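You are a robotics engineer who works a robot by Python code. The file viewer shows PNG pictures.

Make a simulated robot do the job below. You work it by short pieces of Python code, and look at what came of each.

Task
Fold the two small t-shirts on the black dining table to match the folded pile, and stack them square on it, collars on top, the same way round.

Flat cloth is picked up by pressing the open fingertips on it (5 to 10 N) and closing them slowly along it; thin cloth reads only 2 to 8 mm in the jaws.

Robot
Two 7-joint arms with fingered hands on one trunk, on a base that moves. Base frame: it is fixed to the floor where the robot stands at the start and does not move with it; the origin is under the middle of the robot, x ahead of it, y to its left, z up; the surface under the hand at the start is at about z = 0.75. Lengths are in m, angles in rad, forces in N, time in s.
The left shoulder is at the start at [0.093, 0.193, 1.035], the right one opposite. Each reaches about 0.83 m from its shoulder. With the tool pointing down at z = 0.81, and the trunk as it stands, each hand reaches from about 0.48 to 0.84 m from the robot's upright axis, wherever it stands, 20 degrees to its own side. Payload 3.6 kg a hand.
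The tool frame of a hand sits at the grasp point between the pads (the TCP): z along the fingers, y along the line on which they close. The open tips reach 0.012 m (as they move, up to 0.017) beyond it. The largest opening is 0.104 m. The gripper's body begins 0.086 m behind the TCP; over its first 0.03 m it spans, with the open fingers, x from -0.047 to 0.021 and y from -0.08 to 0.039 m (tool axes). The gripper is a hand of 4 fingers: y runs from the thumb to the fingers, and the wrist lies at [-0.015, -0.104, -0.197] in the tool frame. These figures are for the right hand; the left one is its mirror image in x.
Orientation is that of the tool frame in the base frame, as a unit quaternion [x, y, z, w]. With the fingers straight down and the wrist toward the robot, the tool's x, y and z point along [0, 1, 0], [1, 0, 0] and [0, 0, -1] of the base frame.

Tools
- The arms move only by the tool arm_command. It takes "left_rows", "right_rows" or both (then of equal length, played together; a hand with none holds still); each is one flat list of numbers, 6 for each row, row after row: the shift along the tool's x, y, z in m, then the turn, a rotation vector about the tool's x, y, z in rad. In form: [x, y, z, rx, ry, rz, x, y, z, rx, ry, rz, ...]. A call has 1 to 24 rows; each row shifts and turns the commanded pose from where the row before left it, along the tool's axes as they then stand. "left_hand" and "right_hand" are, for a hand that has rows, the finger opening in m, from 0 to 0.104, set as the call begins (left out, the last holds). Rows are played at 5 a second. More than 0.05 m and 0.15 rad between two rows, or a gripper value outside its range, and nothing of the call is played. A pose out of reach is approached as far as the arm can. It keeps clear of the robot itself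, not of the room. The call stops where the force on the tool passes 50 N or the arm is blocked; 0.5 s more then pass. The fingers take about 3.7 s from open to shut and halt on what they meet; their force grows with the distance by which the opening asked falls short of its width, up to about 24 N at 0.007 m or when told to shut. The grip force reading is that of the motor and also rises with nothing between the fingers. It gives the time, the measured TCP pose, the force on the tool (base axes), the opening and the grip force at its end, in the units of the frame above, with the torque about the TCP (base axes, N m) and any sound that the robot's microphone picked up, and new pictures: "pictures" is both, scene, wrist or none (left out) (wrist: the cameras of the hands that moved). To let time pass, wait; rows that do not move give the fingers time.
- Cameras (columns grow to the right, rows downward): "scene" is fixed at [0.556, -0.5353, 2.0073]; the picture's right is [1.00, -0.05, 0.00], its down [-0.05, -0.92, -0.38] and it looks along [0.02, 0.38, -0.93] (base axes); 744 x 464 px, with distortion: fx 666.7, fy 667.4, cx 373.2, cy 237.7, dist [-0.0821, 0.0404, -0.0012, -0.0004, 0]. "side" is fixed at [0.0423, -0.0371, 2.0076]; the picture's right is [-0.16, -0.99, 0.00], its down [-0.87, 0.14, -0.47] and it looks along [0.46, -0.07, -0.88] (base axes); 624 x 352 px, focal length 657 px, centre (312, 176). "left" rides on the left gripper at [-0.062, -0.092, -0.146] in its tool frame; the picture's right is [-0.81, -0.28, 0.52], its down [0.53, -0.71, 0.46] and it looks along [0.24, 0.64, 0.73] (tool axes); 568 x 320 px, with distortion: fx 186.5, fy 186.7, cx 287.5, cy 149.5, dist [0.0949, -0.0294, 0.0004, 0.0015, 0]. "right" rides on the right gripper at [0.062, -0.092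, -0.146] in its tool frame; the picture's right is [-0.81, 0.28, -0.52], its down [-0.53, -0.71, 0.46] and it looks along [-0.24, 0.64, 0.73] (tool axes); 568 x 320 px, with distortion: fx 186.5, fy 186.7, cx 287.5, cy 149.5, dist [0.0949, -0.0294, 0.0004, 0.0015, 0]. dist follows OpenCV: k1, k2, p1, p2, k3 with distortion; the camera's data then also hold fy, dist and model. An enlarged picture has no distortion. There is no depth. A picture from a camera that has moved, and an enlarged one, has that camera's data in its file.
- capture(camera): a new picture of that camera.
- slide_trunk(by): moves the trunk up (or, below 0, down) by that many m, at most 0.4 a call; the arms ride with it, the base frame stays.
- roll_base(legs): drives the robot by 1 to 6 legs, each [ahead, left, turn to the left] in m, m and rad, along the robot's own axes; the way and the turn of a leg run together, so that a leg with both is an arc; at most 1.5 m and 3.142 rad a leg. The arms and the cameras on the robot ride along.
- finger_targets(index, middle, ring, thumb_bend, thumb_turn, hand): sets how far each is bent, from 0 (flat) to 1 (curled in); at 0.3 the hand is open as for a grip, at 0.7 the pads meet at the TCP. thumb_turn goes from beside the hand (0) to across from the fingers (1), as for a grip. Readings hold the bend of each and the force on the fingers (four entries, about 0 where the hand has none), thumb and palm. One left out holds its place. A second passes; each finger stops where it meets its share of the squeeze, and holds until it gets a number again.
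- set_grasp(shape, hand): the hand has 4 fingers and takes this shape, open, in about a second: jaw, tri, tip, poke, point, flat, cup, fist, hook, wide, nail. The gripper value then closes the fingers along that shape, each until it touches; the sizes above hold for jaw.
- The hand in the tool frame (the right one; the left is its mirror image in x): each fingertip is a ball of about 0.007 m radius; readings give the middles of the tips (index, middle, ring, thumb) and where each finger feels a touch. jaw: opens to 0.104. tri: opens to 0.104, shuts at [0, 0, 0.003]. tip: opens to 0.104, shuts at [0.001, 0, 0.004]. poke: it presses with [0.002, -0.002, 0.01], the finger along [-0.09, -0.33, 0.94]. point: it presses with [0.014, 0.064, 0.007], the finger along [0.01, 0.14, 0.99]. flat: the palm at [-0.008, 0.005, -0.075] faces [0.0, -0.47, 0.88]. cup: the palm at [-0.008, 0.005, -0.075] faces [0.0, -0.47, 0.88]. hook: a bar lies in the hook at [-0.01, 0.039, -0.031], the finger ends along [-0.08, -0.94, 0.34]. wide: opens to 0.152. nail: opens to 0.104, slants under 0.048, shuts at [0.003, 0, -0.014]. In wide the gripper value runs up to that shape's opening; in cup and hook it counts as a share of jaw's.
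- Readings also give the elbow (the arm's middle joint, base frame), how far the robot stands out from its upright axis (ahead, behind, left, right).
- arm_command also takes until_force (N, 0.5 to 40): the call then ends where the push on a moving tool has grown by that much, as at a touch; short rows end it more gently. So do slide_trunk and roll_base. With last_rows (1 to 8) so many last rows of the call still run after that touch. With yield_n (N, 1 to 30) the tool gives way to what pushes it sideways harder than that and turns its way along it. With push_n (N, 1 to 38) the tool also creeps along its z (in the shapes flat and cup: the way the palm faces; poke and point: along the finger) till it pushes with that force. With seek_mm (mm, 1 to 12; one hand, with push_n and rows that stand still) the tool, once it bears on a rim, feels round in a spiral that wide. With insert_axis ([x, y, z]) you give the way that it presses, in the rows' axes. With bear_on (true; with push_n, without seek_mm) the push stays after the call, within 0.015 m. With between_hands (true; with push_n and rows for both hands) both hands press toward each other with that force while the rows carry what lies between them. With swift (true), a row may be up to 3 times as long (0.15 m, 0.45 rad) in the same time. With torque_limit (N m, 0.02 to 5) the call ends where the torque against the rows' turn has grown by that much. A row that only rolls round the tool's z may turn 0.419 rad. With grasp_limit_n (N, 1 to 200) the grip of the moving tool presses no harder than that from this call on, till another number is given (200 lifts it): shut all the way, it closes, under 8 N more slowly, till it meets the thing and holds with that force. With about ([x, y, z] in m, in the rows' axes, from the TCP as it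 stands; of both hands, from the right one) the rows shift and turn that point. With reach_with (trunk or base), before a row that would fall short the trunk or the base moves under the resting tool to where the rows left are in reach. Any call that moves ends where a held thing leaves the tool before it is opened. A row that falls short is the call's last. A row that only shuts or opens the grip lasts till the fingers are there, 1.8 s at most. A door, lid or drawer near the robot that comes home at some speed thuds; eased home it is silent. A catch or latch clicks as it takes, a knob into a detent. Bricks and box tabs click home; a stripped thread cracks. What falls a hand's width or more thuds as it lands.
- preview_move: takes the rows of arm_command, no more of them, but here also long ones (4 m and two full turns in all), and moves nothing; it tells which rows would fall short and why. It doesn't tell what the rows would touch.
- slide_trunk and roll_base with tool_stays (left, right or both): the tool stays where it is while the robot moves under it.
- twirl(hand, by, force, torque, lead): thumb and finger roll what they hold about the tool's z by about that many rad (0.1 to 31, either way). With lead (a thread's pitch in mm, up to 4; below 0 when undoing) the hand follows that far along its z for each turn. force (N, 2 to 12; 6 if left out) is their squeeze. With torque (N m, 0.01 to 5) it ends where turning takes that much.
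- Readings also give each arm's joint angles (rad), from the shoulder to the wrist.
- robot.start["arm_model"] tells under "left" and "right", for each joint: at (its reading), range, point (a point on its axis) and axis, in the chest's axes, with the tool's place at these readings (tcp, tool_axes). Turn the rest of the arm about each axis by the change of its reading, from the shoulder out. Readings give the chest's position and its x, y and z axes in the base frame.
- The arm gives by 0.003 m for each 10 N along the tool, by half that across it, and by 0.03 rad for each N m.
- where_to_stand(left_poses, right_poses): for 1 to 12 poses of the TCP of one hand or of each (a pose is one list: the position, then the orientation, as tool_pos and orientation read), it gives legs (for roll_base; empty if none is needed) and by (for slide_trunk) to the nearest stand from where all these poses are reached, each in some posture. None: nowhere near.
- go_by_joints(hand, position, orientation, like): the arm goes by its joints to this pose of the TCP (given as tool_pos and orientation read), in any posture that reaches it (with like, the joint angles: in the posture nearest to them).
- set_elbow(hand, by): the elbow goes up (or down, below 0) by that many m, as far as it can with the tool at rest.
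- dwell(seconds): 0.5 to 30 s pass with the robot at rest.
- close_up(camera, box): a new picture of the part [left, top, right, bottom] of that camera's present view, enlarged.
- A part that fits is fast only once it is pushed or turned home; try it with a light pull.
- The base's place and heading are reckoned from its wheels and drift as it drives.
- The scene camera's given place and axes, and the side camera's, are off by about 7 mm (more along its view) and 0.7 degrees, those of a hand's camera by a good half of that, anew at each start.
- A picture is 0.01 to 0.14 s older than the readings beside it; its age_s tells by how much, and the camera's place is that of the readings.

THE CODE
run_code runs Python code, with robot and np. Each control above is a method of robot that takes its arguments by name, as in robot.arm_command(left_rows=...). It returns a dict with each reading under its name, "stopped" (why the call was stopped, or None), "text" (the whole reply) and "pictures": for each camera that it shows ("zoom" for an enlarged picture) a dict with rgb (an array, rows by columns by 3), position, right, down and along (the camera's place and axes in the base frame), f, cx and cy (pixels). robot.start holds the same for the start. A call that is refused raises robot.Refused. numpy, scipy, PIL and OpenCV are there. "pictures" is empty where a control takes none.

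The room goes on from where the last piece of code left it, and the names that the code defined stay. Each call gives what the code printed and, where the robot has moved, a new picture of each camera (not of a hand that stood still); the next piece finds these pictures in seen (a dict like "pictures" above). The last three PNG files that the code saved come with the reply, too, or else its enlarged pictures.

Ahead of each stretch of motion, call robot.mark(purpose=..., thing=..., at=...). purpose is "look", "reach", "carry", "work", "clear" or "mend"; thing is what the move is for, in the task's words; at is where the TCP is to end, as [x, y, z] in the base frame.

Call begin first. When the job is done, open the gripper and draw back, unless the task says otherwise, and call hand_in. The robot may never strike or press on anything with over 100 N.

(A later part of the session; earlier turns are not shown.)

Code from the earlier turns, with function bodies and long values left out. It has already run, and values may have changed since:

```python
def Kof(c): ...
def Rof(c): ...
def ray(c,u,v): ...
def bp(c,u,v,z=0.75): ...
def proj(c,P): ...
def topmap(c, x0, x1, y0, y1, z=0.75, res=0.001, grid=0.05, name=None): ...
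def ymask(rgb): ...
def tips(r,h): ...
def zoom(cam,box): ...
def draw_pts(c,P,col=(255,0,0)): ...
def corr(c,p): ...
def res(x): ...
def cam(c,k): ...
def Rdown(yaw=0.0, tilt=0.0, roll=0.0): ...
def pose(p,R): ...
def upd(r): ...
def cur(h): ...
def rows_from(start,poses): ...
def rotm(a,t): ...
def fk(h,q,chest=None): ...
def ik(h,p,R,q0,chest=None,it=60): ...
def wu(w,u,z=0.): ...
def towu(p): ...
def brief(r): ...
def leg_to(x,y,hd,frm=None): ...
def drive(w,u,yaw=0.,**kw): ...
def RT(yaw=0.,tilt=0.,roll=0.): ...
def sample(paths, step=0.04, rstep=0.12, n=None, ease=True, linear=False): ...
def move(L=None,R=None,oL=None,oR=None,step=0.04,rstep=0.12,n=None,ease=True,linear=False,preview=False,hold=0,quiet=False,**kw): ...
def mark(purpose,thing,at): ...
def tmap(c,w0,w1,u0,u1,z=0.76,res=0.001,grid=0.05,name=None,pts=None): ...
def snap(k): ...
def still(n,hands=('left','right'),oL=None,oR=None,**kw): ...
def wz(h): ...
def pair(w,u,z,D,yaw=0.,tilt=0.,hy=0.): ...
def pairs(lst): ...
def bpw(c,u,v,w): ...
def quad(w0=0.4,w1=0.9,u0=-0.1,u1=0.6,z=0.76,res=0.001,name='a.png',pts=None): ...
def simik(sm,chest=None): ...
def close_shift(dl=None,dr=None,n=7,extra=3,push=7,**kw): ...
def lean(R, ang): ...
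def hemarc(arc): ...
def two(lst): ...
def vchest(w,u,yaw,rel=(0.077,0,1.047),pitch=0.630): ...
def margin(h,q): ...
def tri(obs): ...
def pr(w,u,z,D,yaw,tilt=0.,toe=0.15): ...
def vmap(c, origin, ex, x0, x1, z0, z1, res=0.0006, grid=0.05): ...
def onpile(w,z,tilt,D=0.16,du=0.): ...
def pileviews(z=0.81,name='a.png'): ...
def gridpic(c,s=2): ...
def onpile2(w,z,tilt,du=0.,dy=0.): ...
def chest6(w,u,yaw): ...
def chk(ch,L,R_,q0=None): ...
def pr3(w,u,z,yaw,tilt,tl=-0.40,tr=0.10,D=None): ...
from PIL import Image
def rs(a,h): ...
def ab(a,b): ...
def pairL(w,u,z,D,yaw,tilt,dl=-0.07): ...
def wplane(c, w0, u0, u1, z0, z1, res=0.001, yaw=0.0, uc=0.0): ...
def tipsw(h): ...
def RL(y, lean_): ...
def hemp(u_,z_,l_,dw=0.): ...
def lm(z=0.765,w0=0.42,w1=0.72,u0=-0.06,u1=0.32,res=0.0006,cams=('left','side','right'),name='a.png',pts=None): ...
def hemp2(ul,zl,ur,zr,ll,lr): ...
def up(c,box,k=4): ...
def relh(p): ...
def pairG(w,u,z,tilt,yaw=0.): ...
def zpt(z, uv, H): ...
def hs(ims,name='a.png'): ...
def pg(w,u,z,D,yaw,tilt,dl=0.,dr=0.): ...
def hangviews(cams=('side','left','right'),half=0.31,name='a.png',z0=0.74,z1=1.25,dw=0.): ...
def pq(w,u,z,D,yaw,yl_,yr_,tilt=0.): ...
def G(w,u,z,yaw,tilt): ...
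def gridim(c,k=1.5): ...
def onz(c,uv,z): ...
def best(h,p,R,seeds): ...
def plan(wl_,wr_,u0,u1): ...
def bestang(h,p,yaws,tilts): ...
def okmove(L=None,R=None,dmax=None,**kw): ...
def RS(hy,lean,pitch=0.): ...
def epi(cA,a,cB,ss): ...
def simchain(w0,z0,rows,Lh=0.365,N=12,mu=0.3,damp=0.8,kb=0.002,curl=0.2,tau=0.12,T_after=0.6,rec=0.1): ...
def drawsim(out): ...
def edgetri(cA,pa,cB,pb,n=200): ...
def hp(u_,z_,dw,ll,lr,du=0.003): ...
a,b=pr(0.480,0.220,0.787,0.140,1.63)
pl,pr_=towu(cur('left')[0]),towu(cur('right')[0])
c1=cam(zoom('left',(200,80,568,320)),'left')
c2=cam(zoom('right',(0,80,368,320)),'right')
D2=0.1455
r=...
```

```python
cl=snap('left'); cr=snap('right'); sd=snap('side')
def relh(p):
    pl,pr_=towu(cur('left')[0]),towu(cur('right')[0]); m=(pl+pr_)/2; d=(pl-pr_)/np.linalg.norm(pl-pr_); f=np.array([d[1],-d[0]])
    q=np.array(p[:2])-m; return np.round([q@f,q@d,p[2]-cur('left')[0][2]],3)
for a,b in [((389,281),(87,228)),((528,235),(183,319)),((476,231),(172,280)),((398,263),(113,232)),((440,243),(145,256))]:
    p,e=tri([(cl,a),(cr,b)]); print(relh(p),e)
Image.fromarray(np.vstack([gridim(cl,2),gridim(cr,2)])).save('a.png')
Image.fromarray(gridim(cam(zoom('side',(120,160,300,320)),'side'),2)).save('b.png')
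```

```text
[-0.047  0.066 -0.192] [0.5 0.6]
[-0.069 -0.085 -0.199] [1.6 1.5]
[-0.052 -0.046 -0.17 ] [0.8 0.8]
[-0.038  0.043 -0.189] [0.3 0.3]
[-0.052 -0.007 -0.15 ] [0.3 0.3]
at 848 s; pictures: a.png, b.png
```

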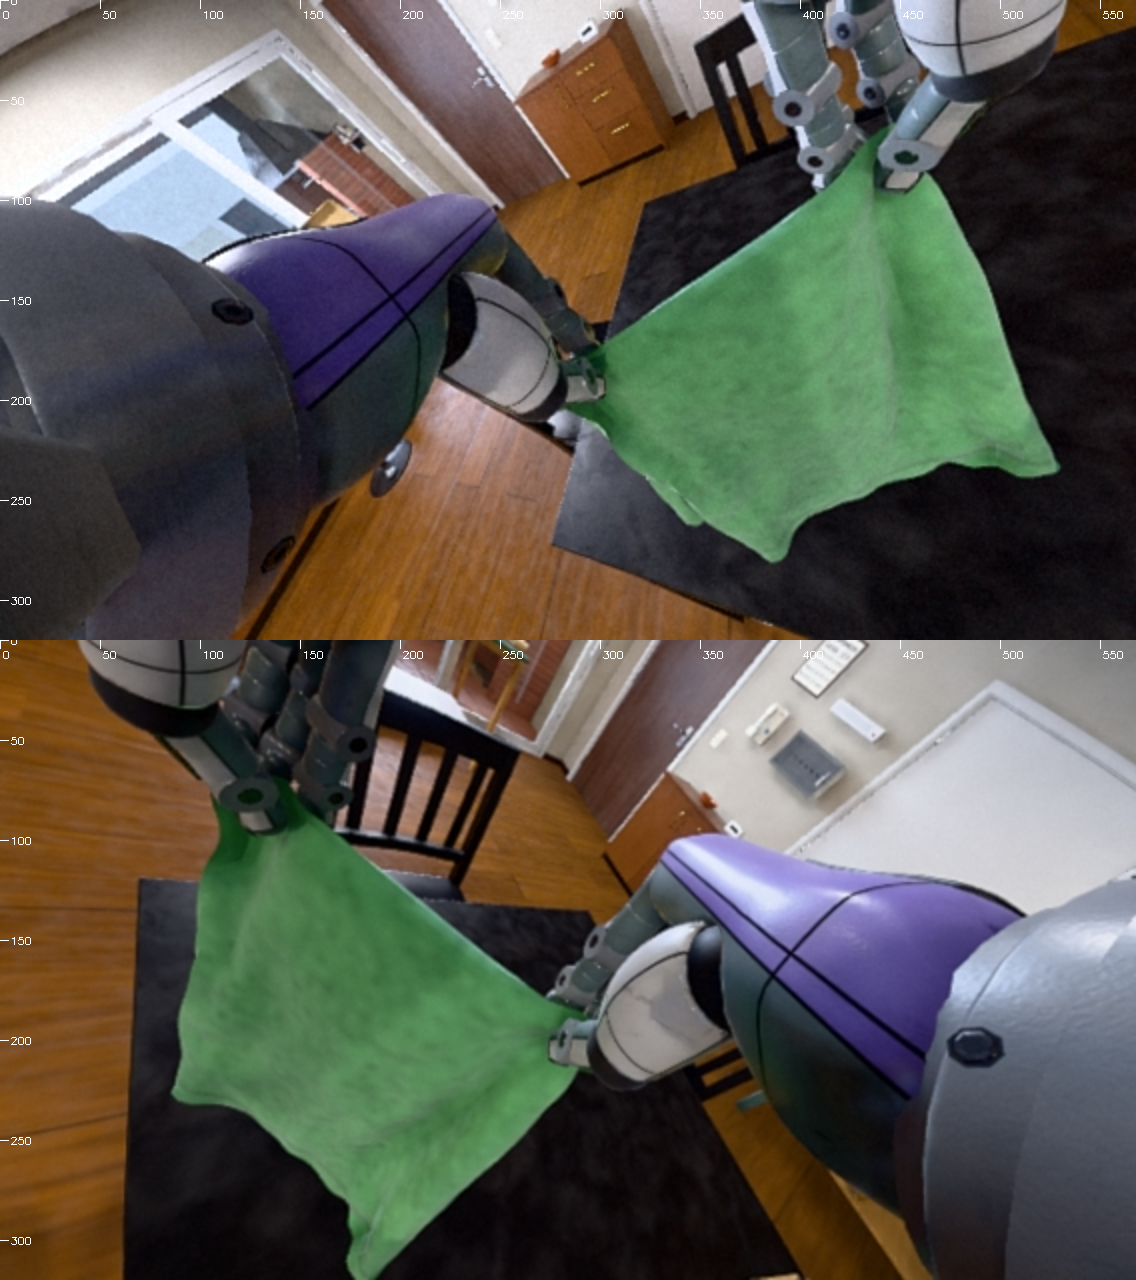

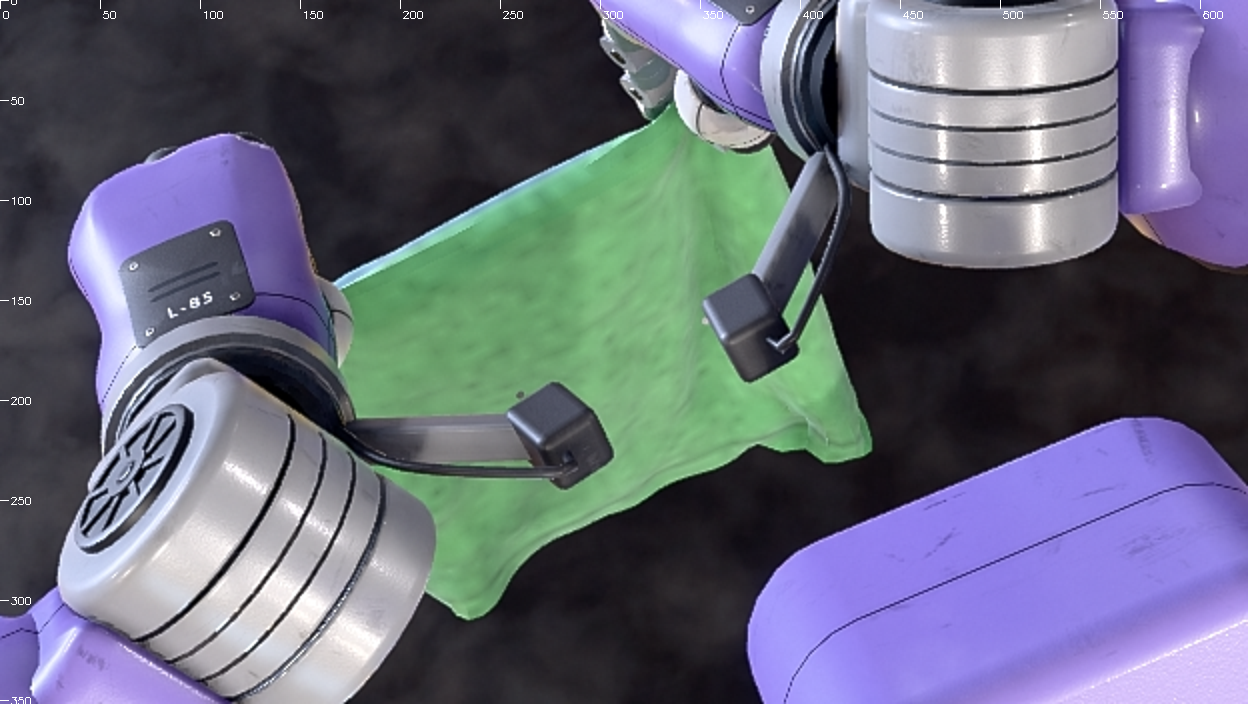

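```python
mark('carry','folded green t-shirt',wu(0.401,-0.602,0.848))
r=drive(-0.07,-0.575,0.05)
pileviews(z=0.805)
Image.fromarray(np.vstack([gridim(snap('left'),2),gridim(snap('right'),2)])).save('b.png')
```

```text
stopped: None | t 851.5 | base [-0.1975, -0.5324, -0.19] | chest [-0.1353, -0.5452, 1.1088]
  left wu [ 0.4752 -0.4626] z 1.1509 yawT -0.10 F [0.0, -0.8, 0.0] open 0.0 grip 24.0 ff [0.1, 0.0, 0.0, 0.1, 0.0, 0.1] q [2.61, 0.68, -1.4, 1.88, 1.3, -1.48, 1.08]
  right wu [ 0.4816 -0.6089] z 1.1505 yawT 0.20 F [0.5, 0.7, -0.2] open 0.0 grip 23.6 ff [0.0, 0.0, 0.0, 0.0, 0.0, 0.0] q [2.43, 0.64, -1.18, 1.89, 1.2, -1.63, 1.04]
at 853 s; pictures: scene, right, left, side, a.png, b.png
```

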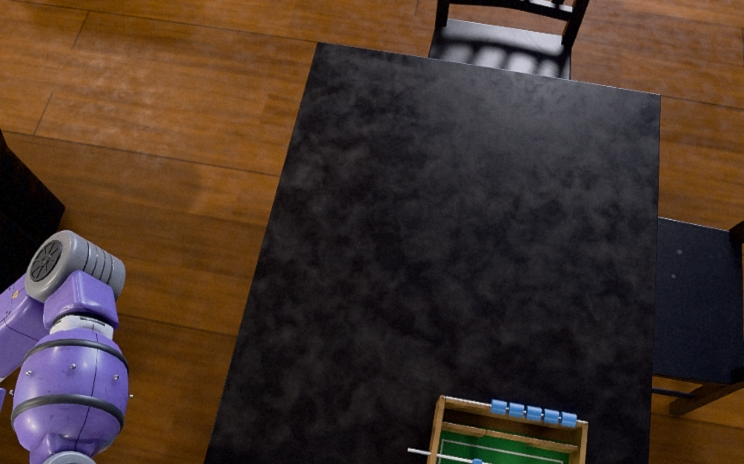

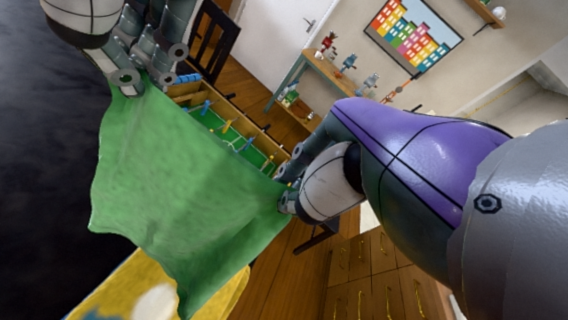

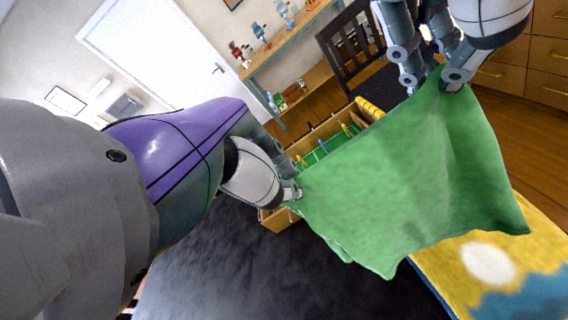

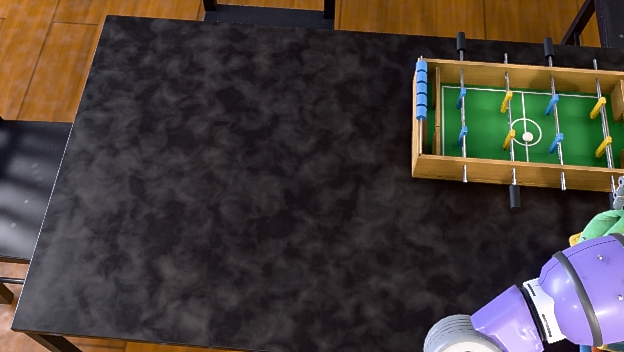

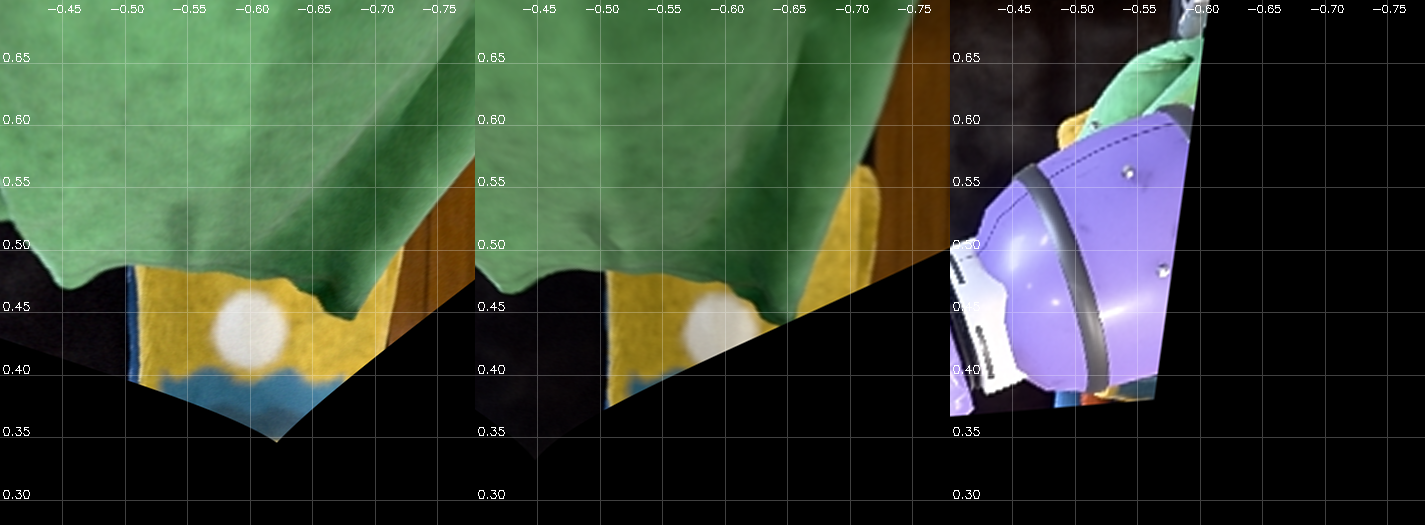

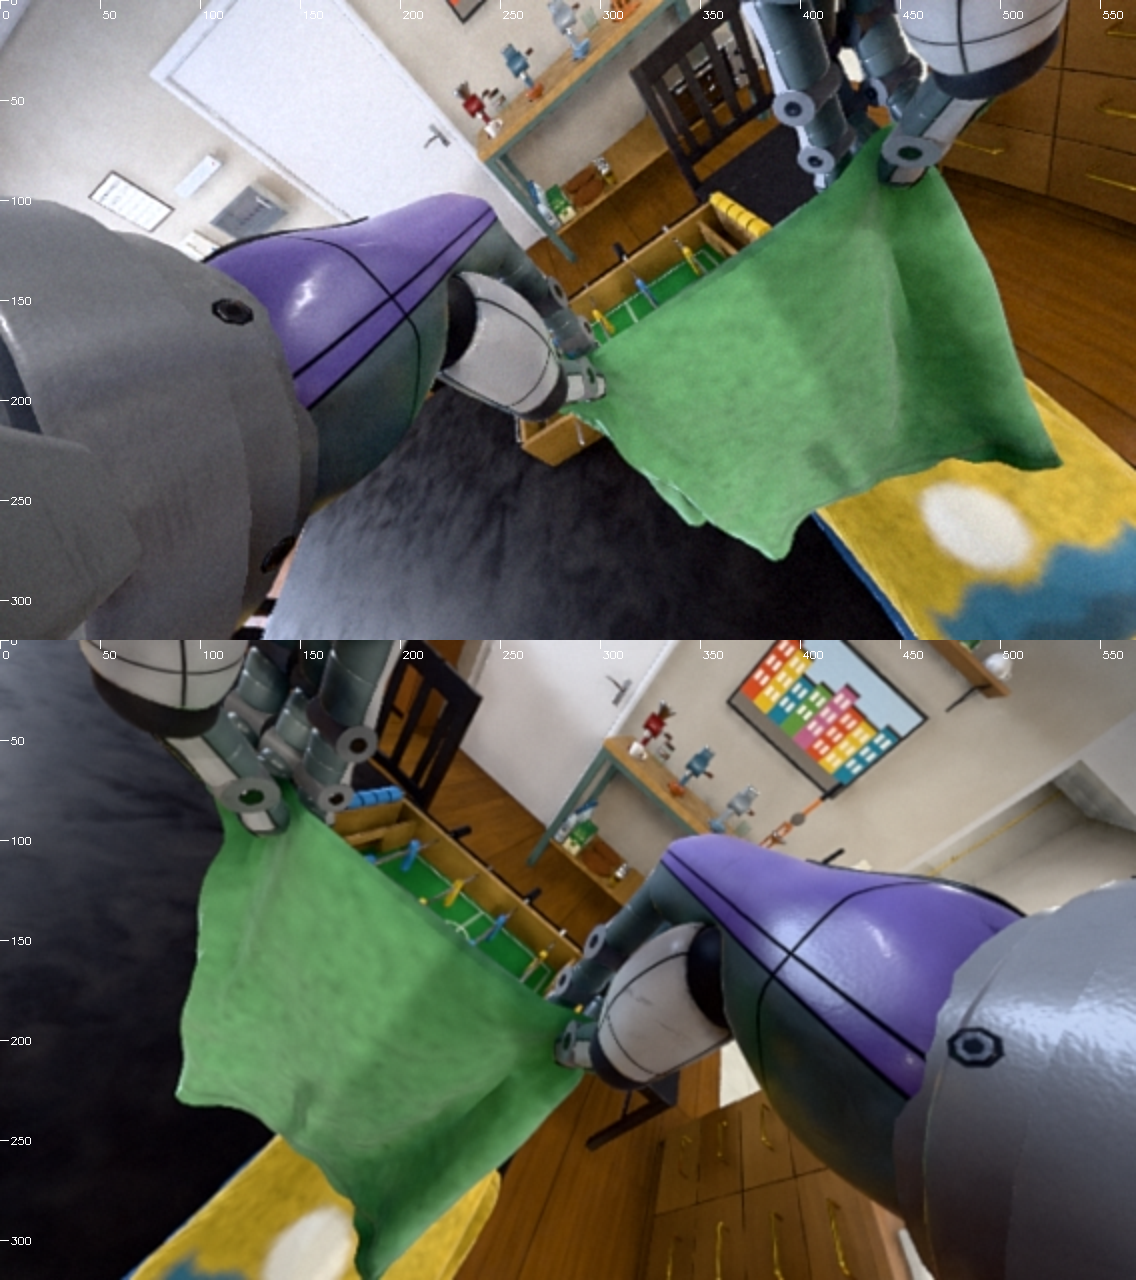

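```python
print(onz(sd,(515,208),0.83),onz(sd,(614,218),0.83))
r=okmove(**two([onpile2(0.57,1.12,.25,du=-0.002),onpile2(0.635,1.05,.28,du=-0.006)]),dmax=0.149)
pileviews(z=0.81)
cl=snap('left'); cr=snap('right')
Image.fromarray(np.vstack([gridim(cl,2),gridim(cr,2)])).save('b.png')
```

```text
[ 0.6425 -0.3773] [ 0.6366 -0.5698]
stopped: None | t 854.4 | base [-0.1973, -0.5321, -0.188] | chest [-0.1343, -0.5443, 1.1081]
  left wu [ 0.6328 -0.5233] z 1.0492 yawT -0.11 F [-0.1, -1.3, 0.1] open 0.0 grip 24.4 ff [0.1, 0.0, 0.0, 0.0, 0.0, 0.0] q [2.37, 0.35, -1.55, 1.36, 1.03, -1.12, 0.98]
  right wu [ 0.6383 -0.6681] z 1.0498 yawT 0.19 F [0.6, 0.8, 0.0] open 0.0 grip 24.1 ff [0.0, 0.1, 0.0, 0.0, 0.0, 0.0] q [2.18, 0.66, -1.26, 1.5, 0.99, -1.19, 0.72]
at 858 s; pictures: scene, right, left, side, a.png, b.png
```

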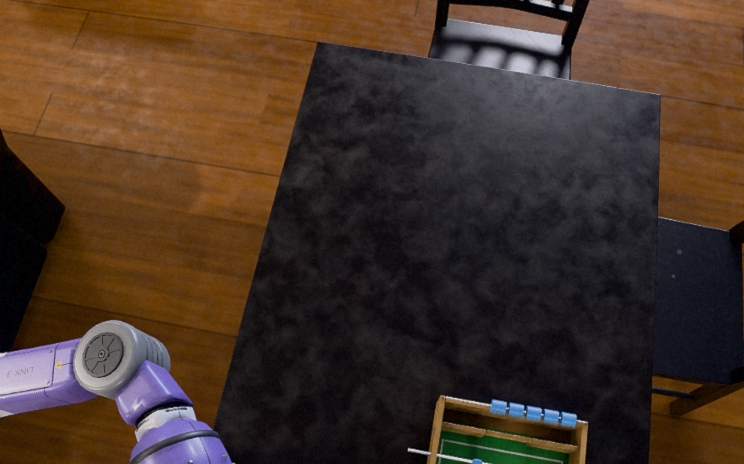

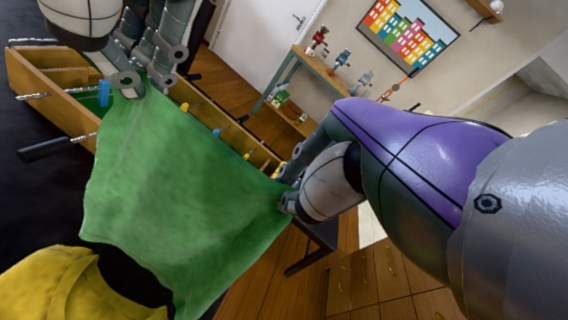

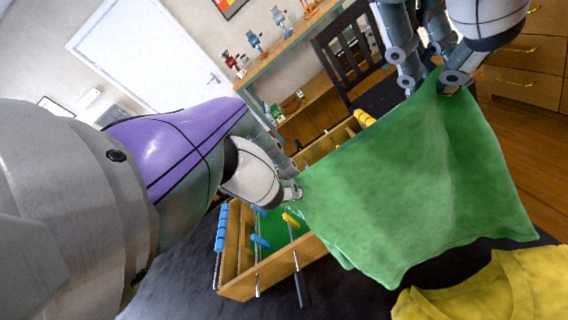

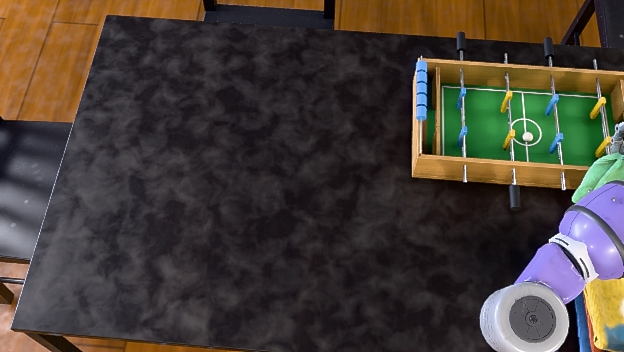

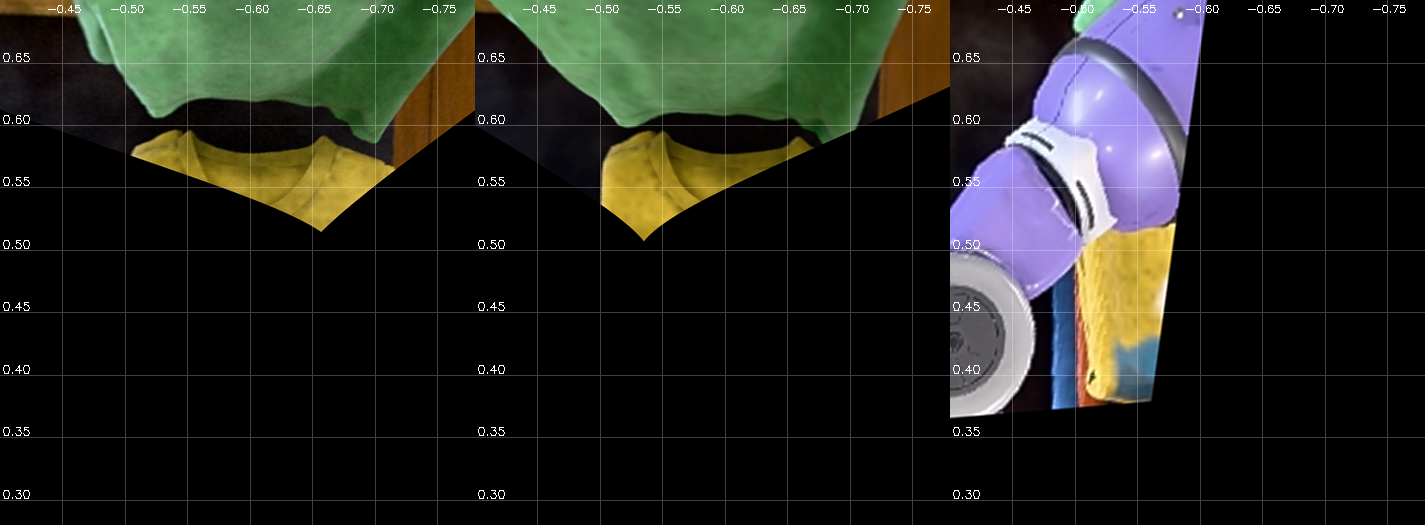

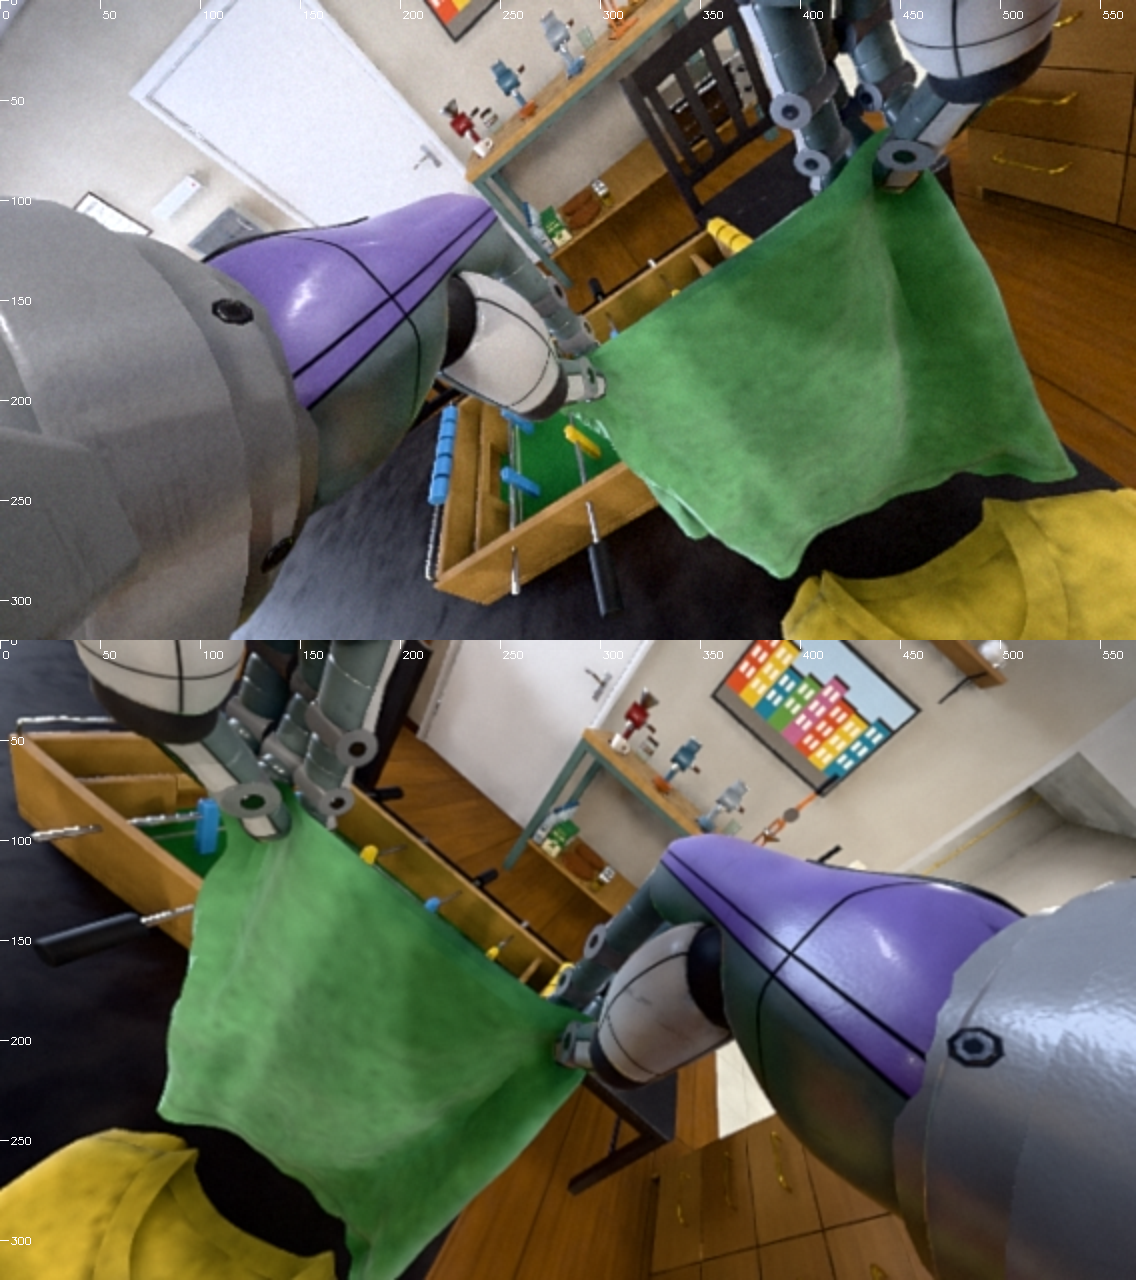

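```python
for n_,a,b in [('handle',(306,305),(19,156)),('ycollarL',(412,286),(98,255)),('yhemL',(408,288),(90,248)),('ycollarR',(493,249),(165,307)),('hemL',(392,288),(80,236)),('hemR',(537,236),(180,322)),('hemM',(447,240),(135,260))]:
    p,e=tri([(cl,a),(cr,b)]); print(n_,p,e)
for z_ in(0.81,0.82,0.83): print(z_,onz(sd,(515,209),z_),onz(sd,(614,218),z_))
Image.fromarray(gridim(cam(zoom('side',(500,110,624,260)),'side'),2)).save('a.png')
```

```text
handle [ 0.6172 -0.4104  0.855 ] [1.  1.2]
ycollarL [ 0.5946 -0.5511  0.811 ] [0.1 0. ]
yhemL [ 0.586  -0.5473  0.8463] [1.2 1.3]
ycollarR [ 0.5892 -0.6582  0.8146] [1. 1.]
hemL [ 0.5889 -0.5316  0.8545] [0.5 0.5]
hemR [ 0.5663 -0.6736  0.8897] [3.2 2.9]
hemM [ 0.5711 -0.6047  0.9491] [2.4 2.5]
0.81 [ 0.6503 -0.3832] [ 0.6465 -0.5791]
0.82 [ 0.6453 -0.3802] [ 0.6416 -0.5744]
0.83 [ 0.6403 -0.3771] [ 0.6366 -0.5698]
at 861 s; pictures: a.png
```

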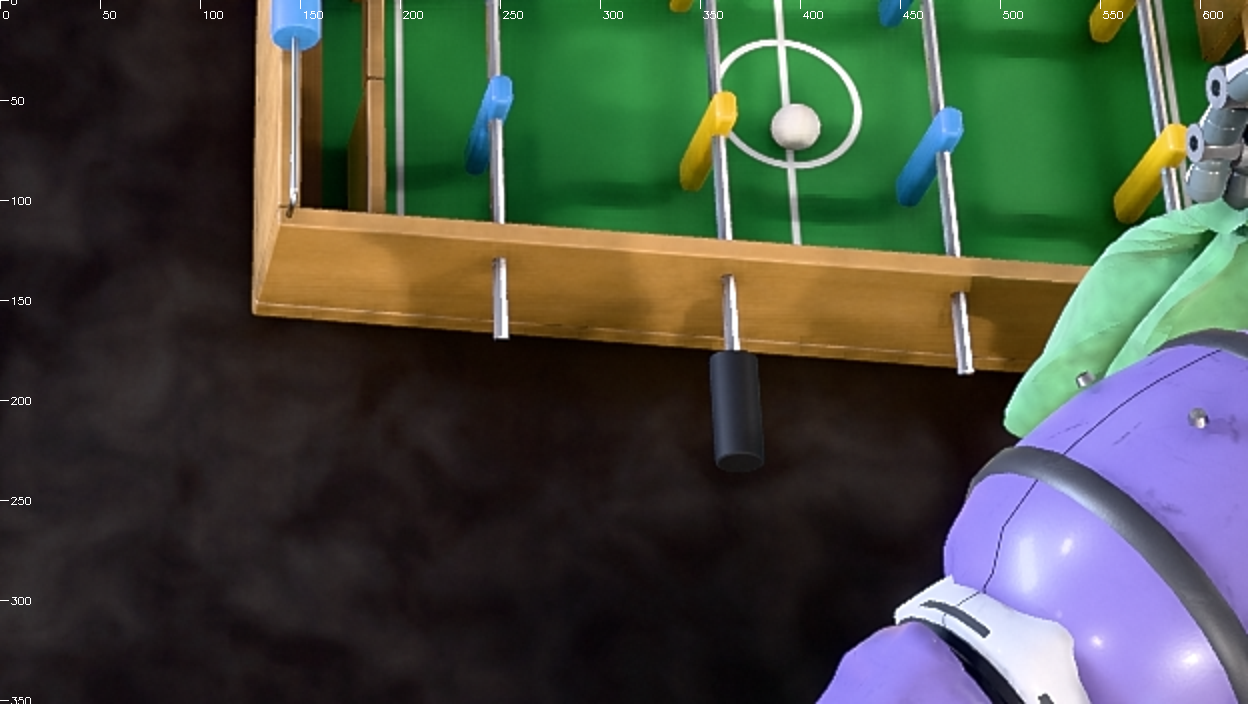

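```python
def op(w,z,t): return onpile2(w,z,t,du=-0.009,dy=-0.01)
r=okmove(**two([op(0.641,1.012,.3),op(0.632,0.996,.3),op(0.585,0.99,.3),op(0.53,0.973,.28)]),dmax=0.149,step=0.022)
pileviews(z=0.812)
cl=snap('left'); cr=snap('right')
Image.fromarray(np.vstack([gridim(cl,2),gridim(cr,2)])).save('b.png')
Image.fromarray(gridim(cam(zoom('side',(520,170,624,352)),'side'),2)).save('c.png')
```

```text
stopped: None | t 866.7 | base [-0.1973, -0.5321, -0.188] | chest [-0.1346, -0.5443, 1.1089]
  left wu [ 0.5274 -0.5297] z 0.9727 yawT -0.12 F [-0.4, -0.5, -0.1] open 0.0 grip 24.1 ff [0.1, 0.0, 0.0, 0.0, 0.0, 0.0] q [2.29, 0.52, -1.62, 1.92, 0.79, -1.28, 1.38]
  right wu [ 0.5321 -0.6762] z 0.9721 yawT 0.17 F [1.0, 0.8, -0.4] open 0.0 grip 24.1 ff [0.0, 0.1, 0.0, 0.0, 0.1, 0.0] q [2.01, 0.92, -1.3, 2.06, 0.78, -1.26, 1.07]
at 867 s; pictures: scene, right, left, side, a.png, b.png, c.png
```

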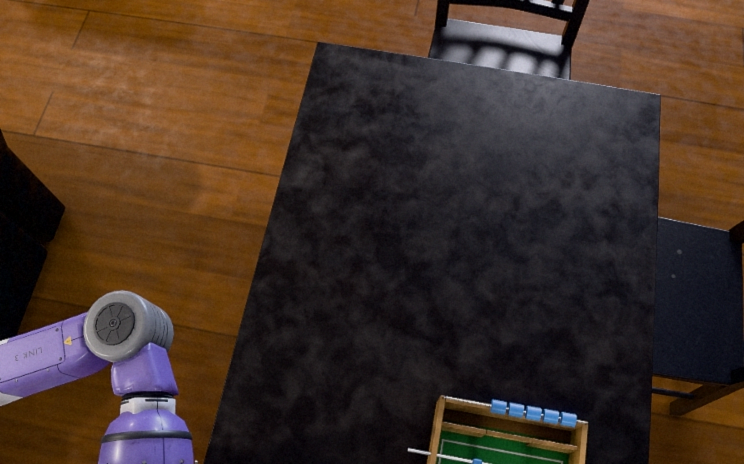

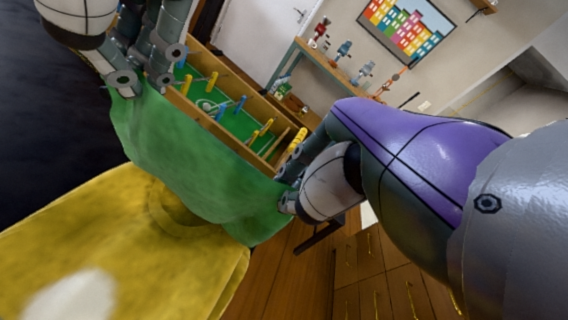

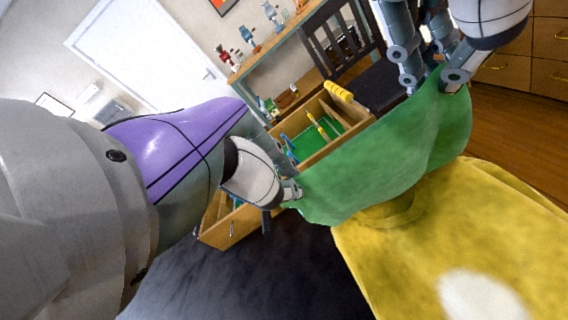

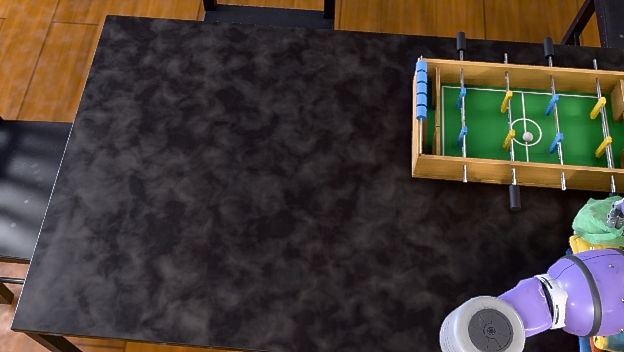

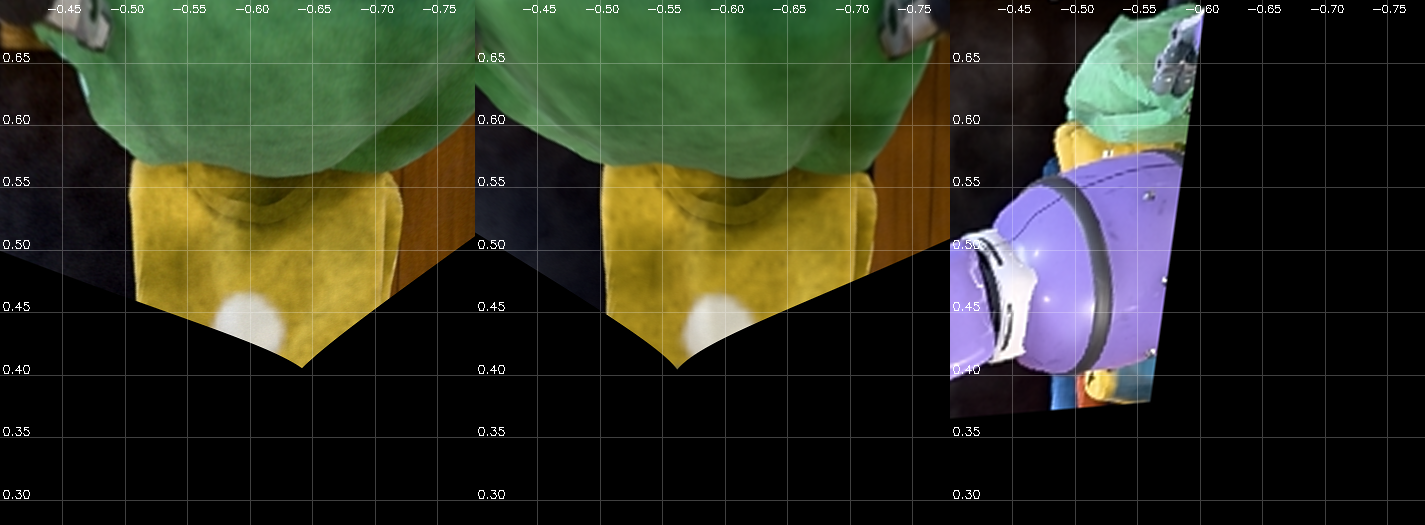

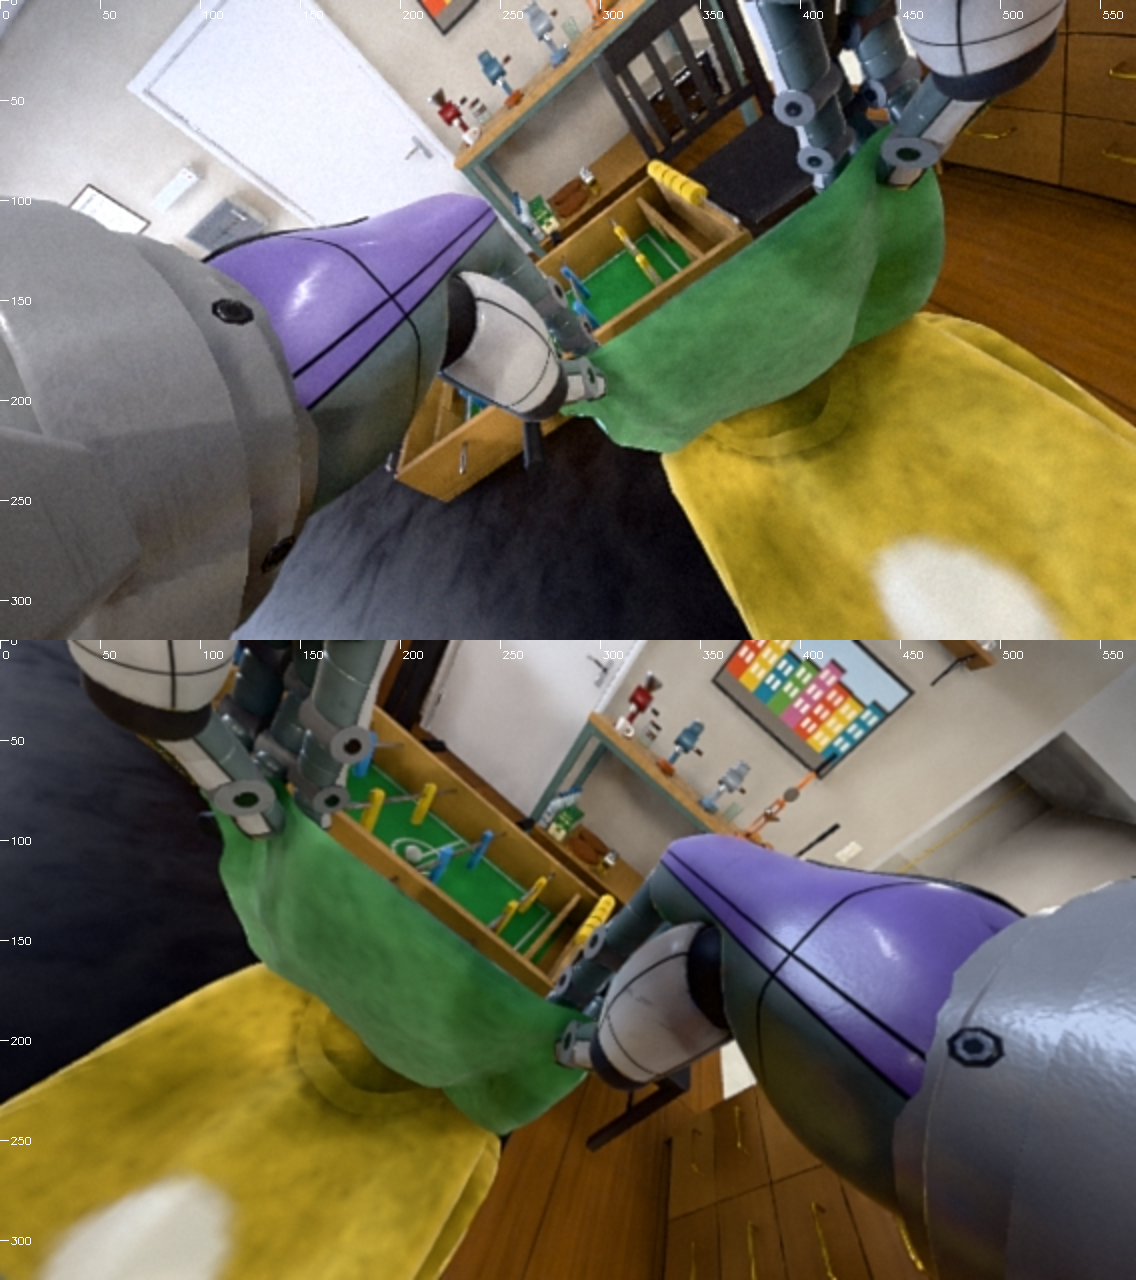

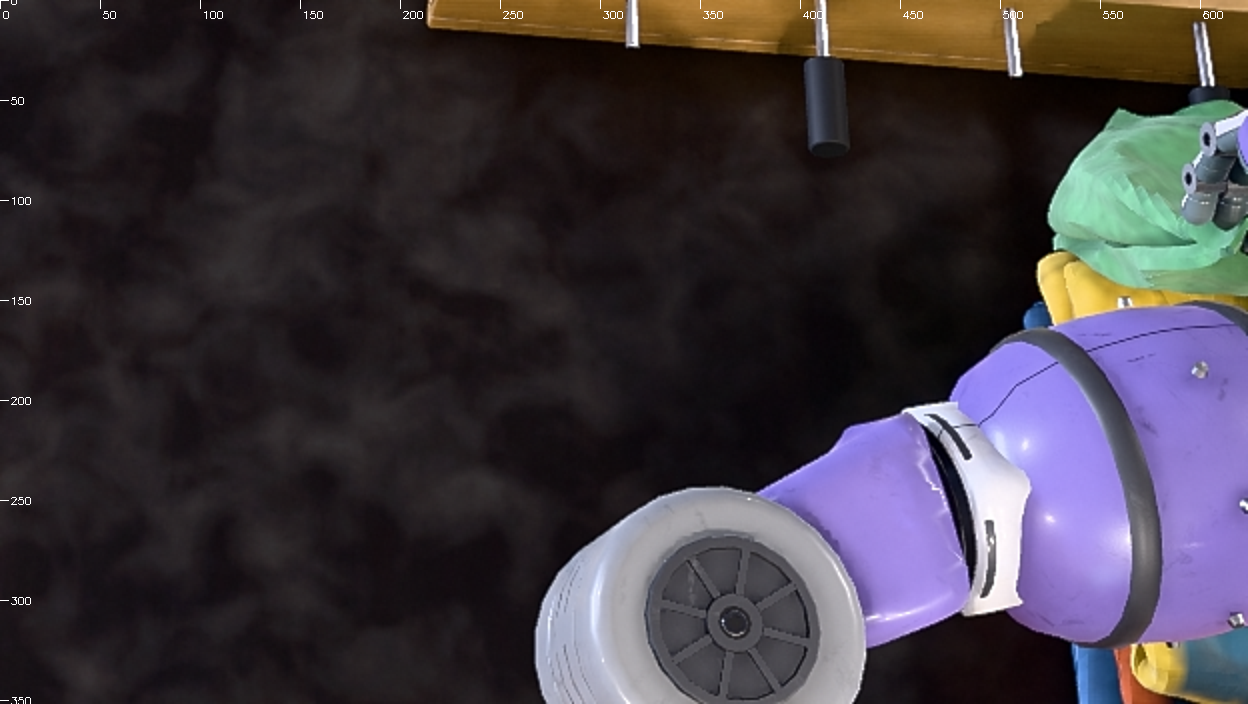

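```python
r=okmove(**two([op(0.47,0.925,.2),op(0.42,0.878,.13),op(0.396,0.858,.14),op(0.386,0.85,.16)]),dmax=0.149,step=0.022)
pileviews(z=0.83)
cl=snap('left'); cr=snap('right')
Image.fromarray(np.vstack([gridim(cl,2),gridim(cr,2)])).save('b.png')
Image.fromarray(gridim(cam(zoom('side',(520,170,624,352)),'side'),2)).save('c.png')
```

```text
stopped: None | t 869.8 | base [-0.1973, -0.5321, -0.188] | chest [-0.1343, -0.5442, 1.1081]
  left wu [ 0.3844 -0.5359] z 0.8511 yawT -0.12 F [0.4, -0.6, -0.1] open 0.0 grip 23.4 ff [0.0, 0.1, 0.1, 0.0, 0.0, 0.0] q [2.09, 0.52, -1.79, 2.33, 0.56, -1.53, 1.73]
  right wu [ 0.3892 -0.6814] z 0.8507 yawT 0.18 F [1.2, 0.7, 0.2] open 0.0 grip 24.5 ff [0.0, 0.1, 0.0, 0.0, 0.0, 0.1] q [1.74, 1.08, -1.44, 2.5, 0.5, -1.38, 1.35]
at 875 s; pictures: scene, right, left, side, a.png, b.png, c.png
```

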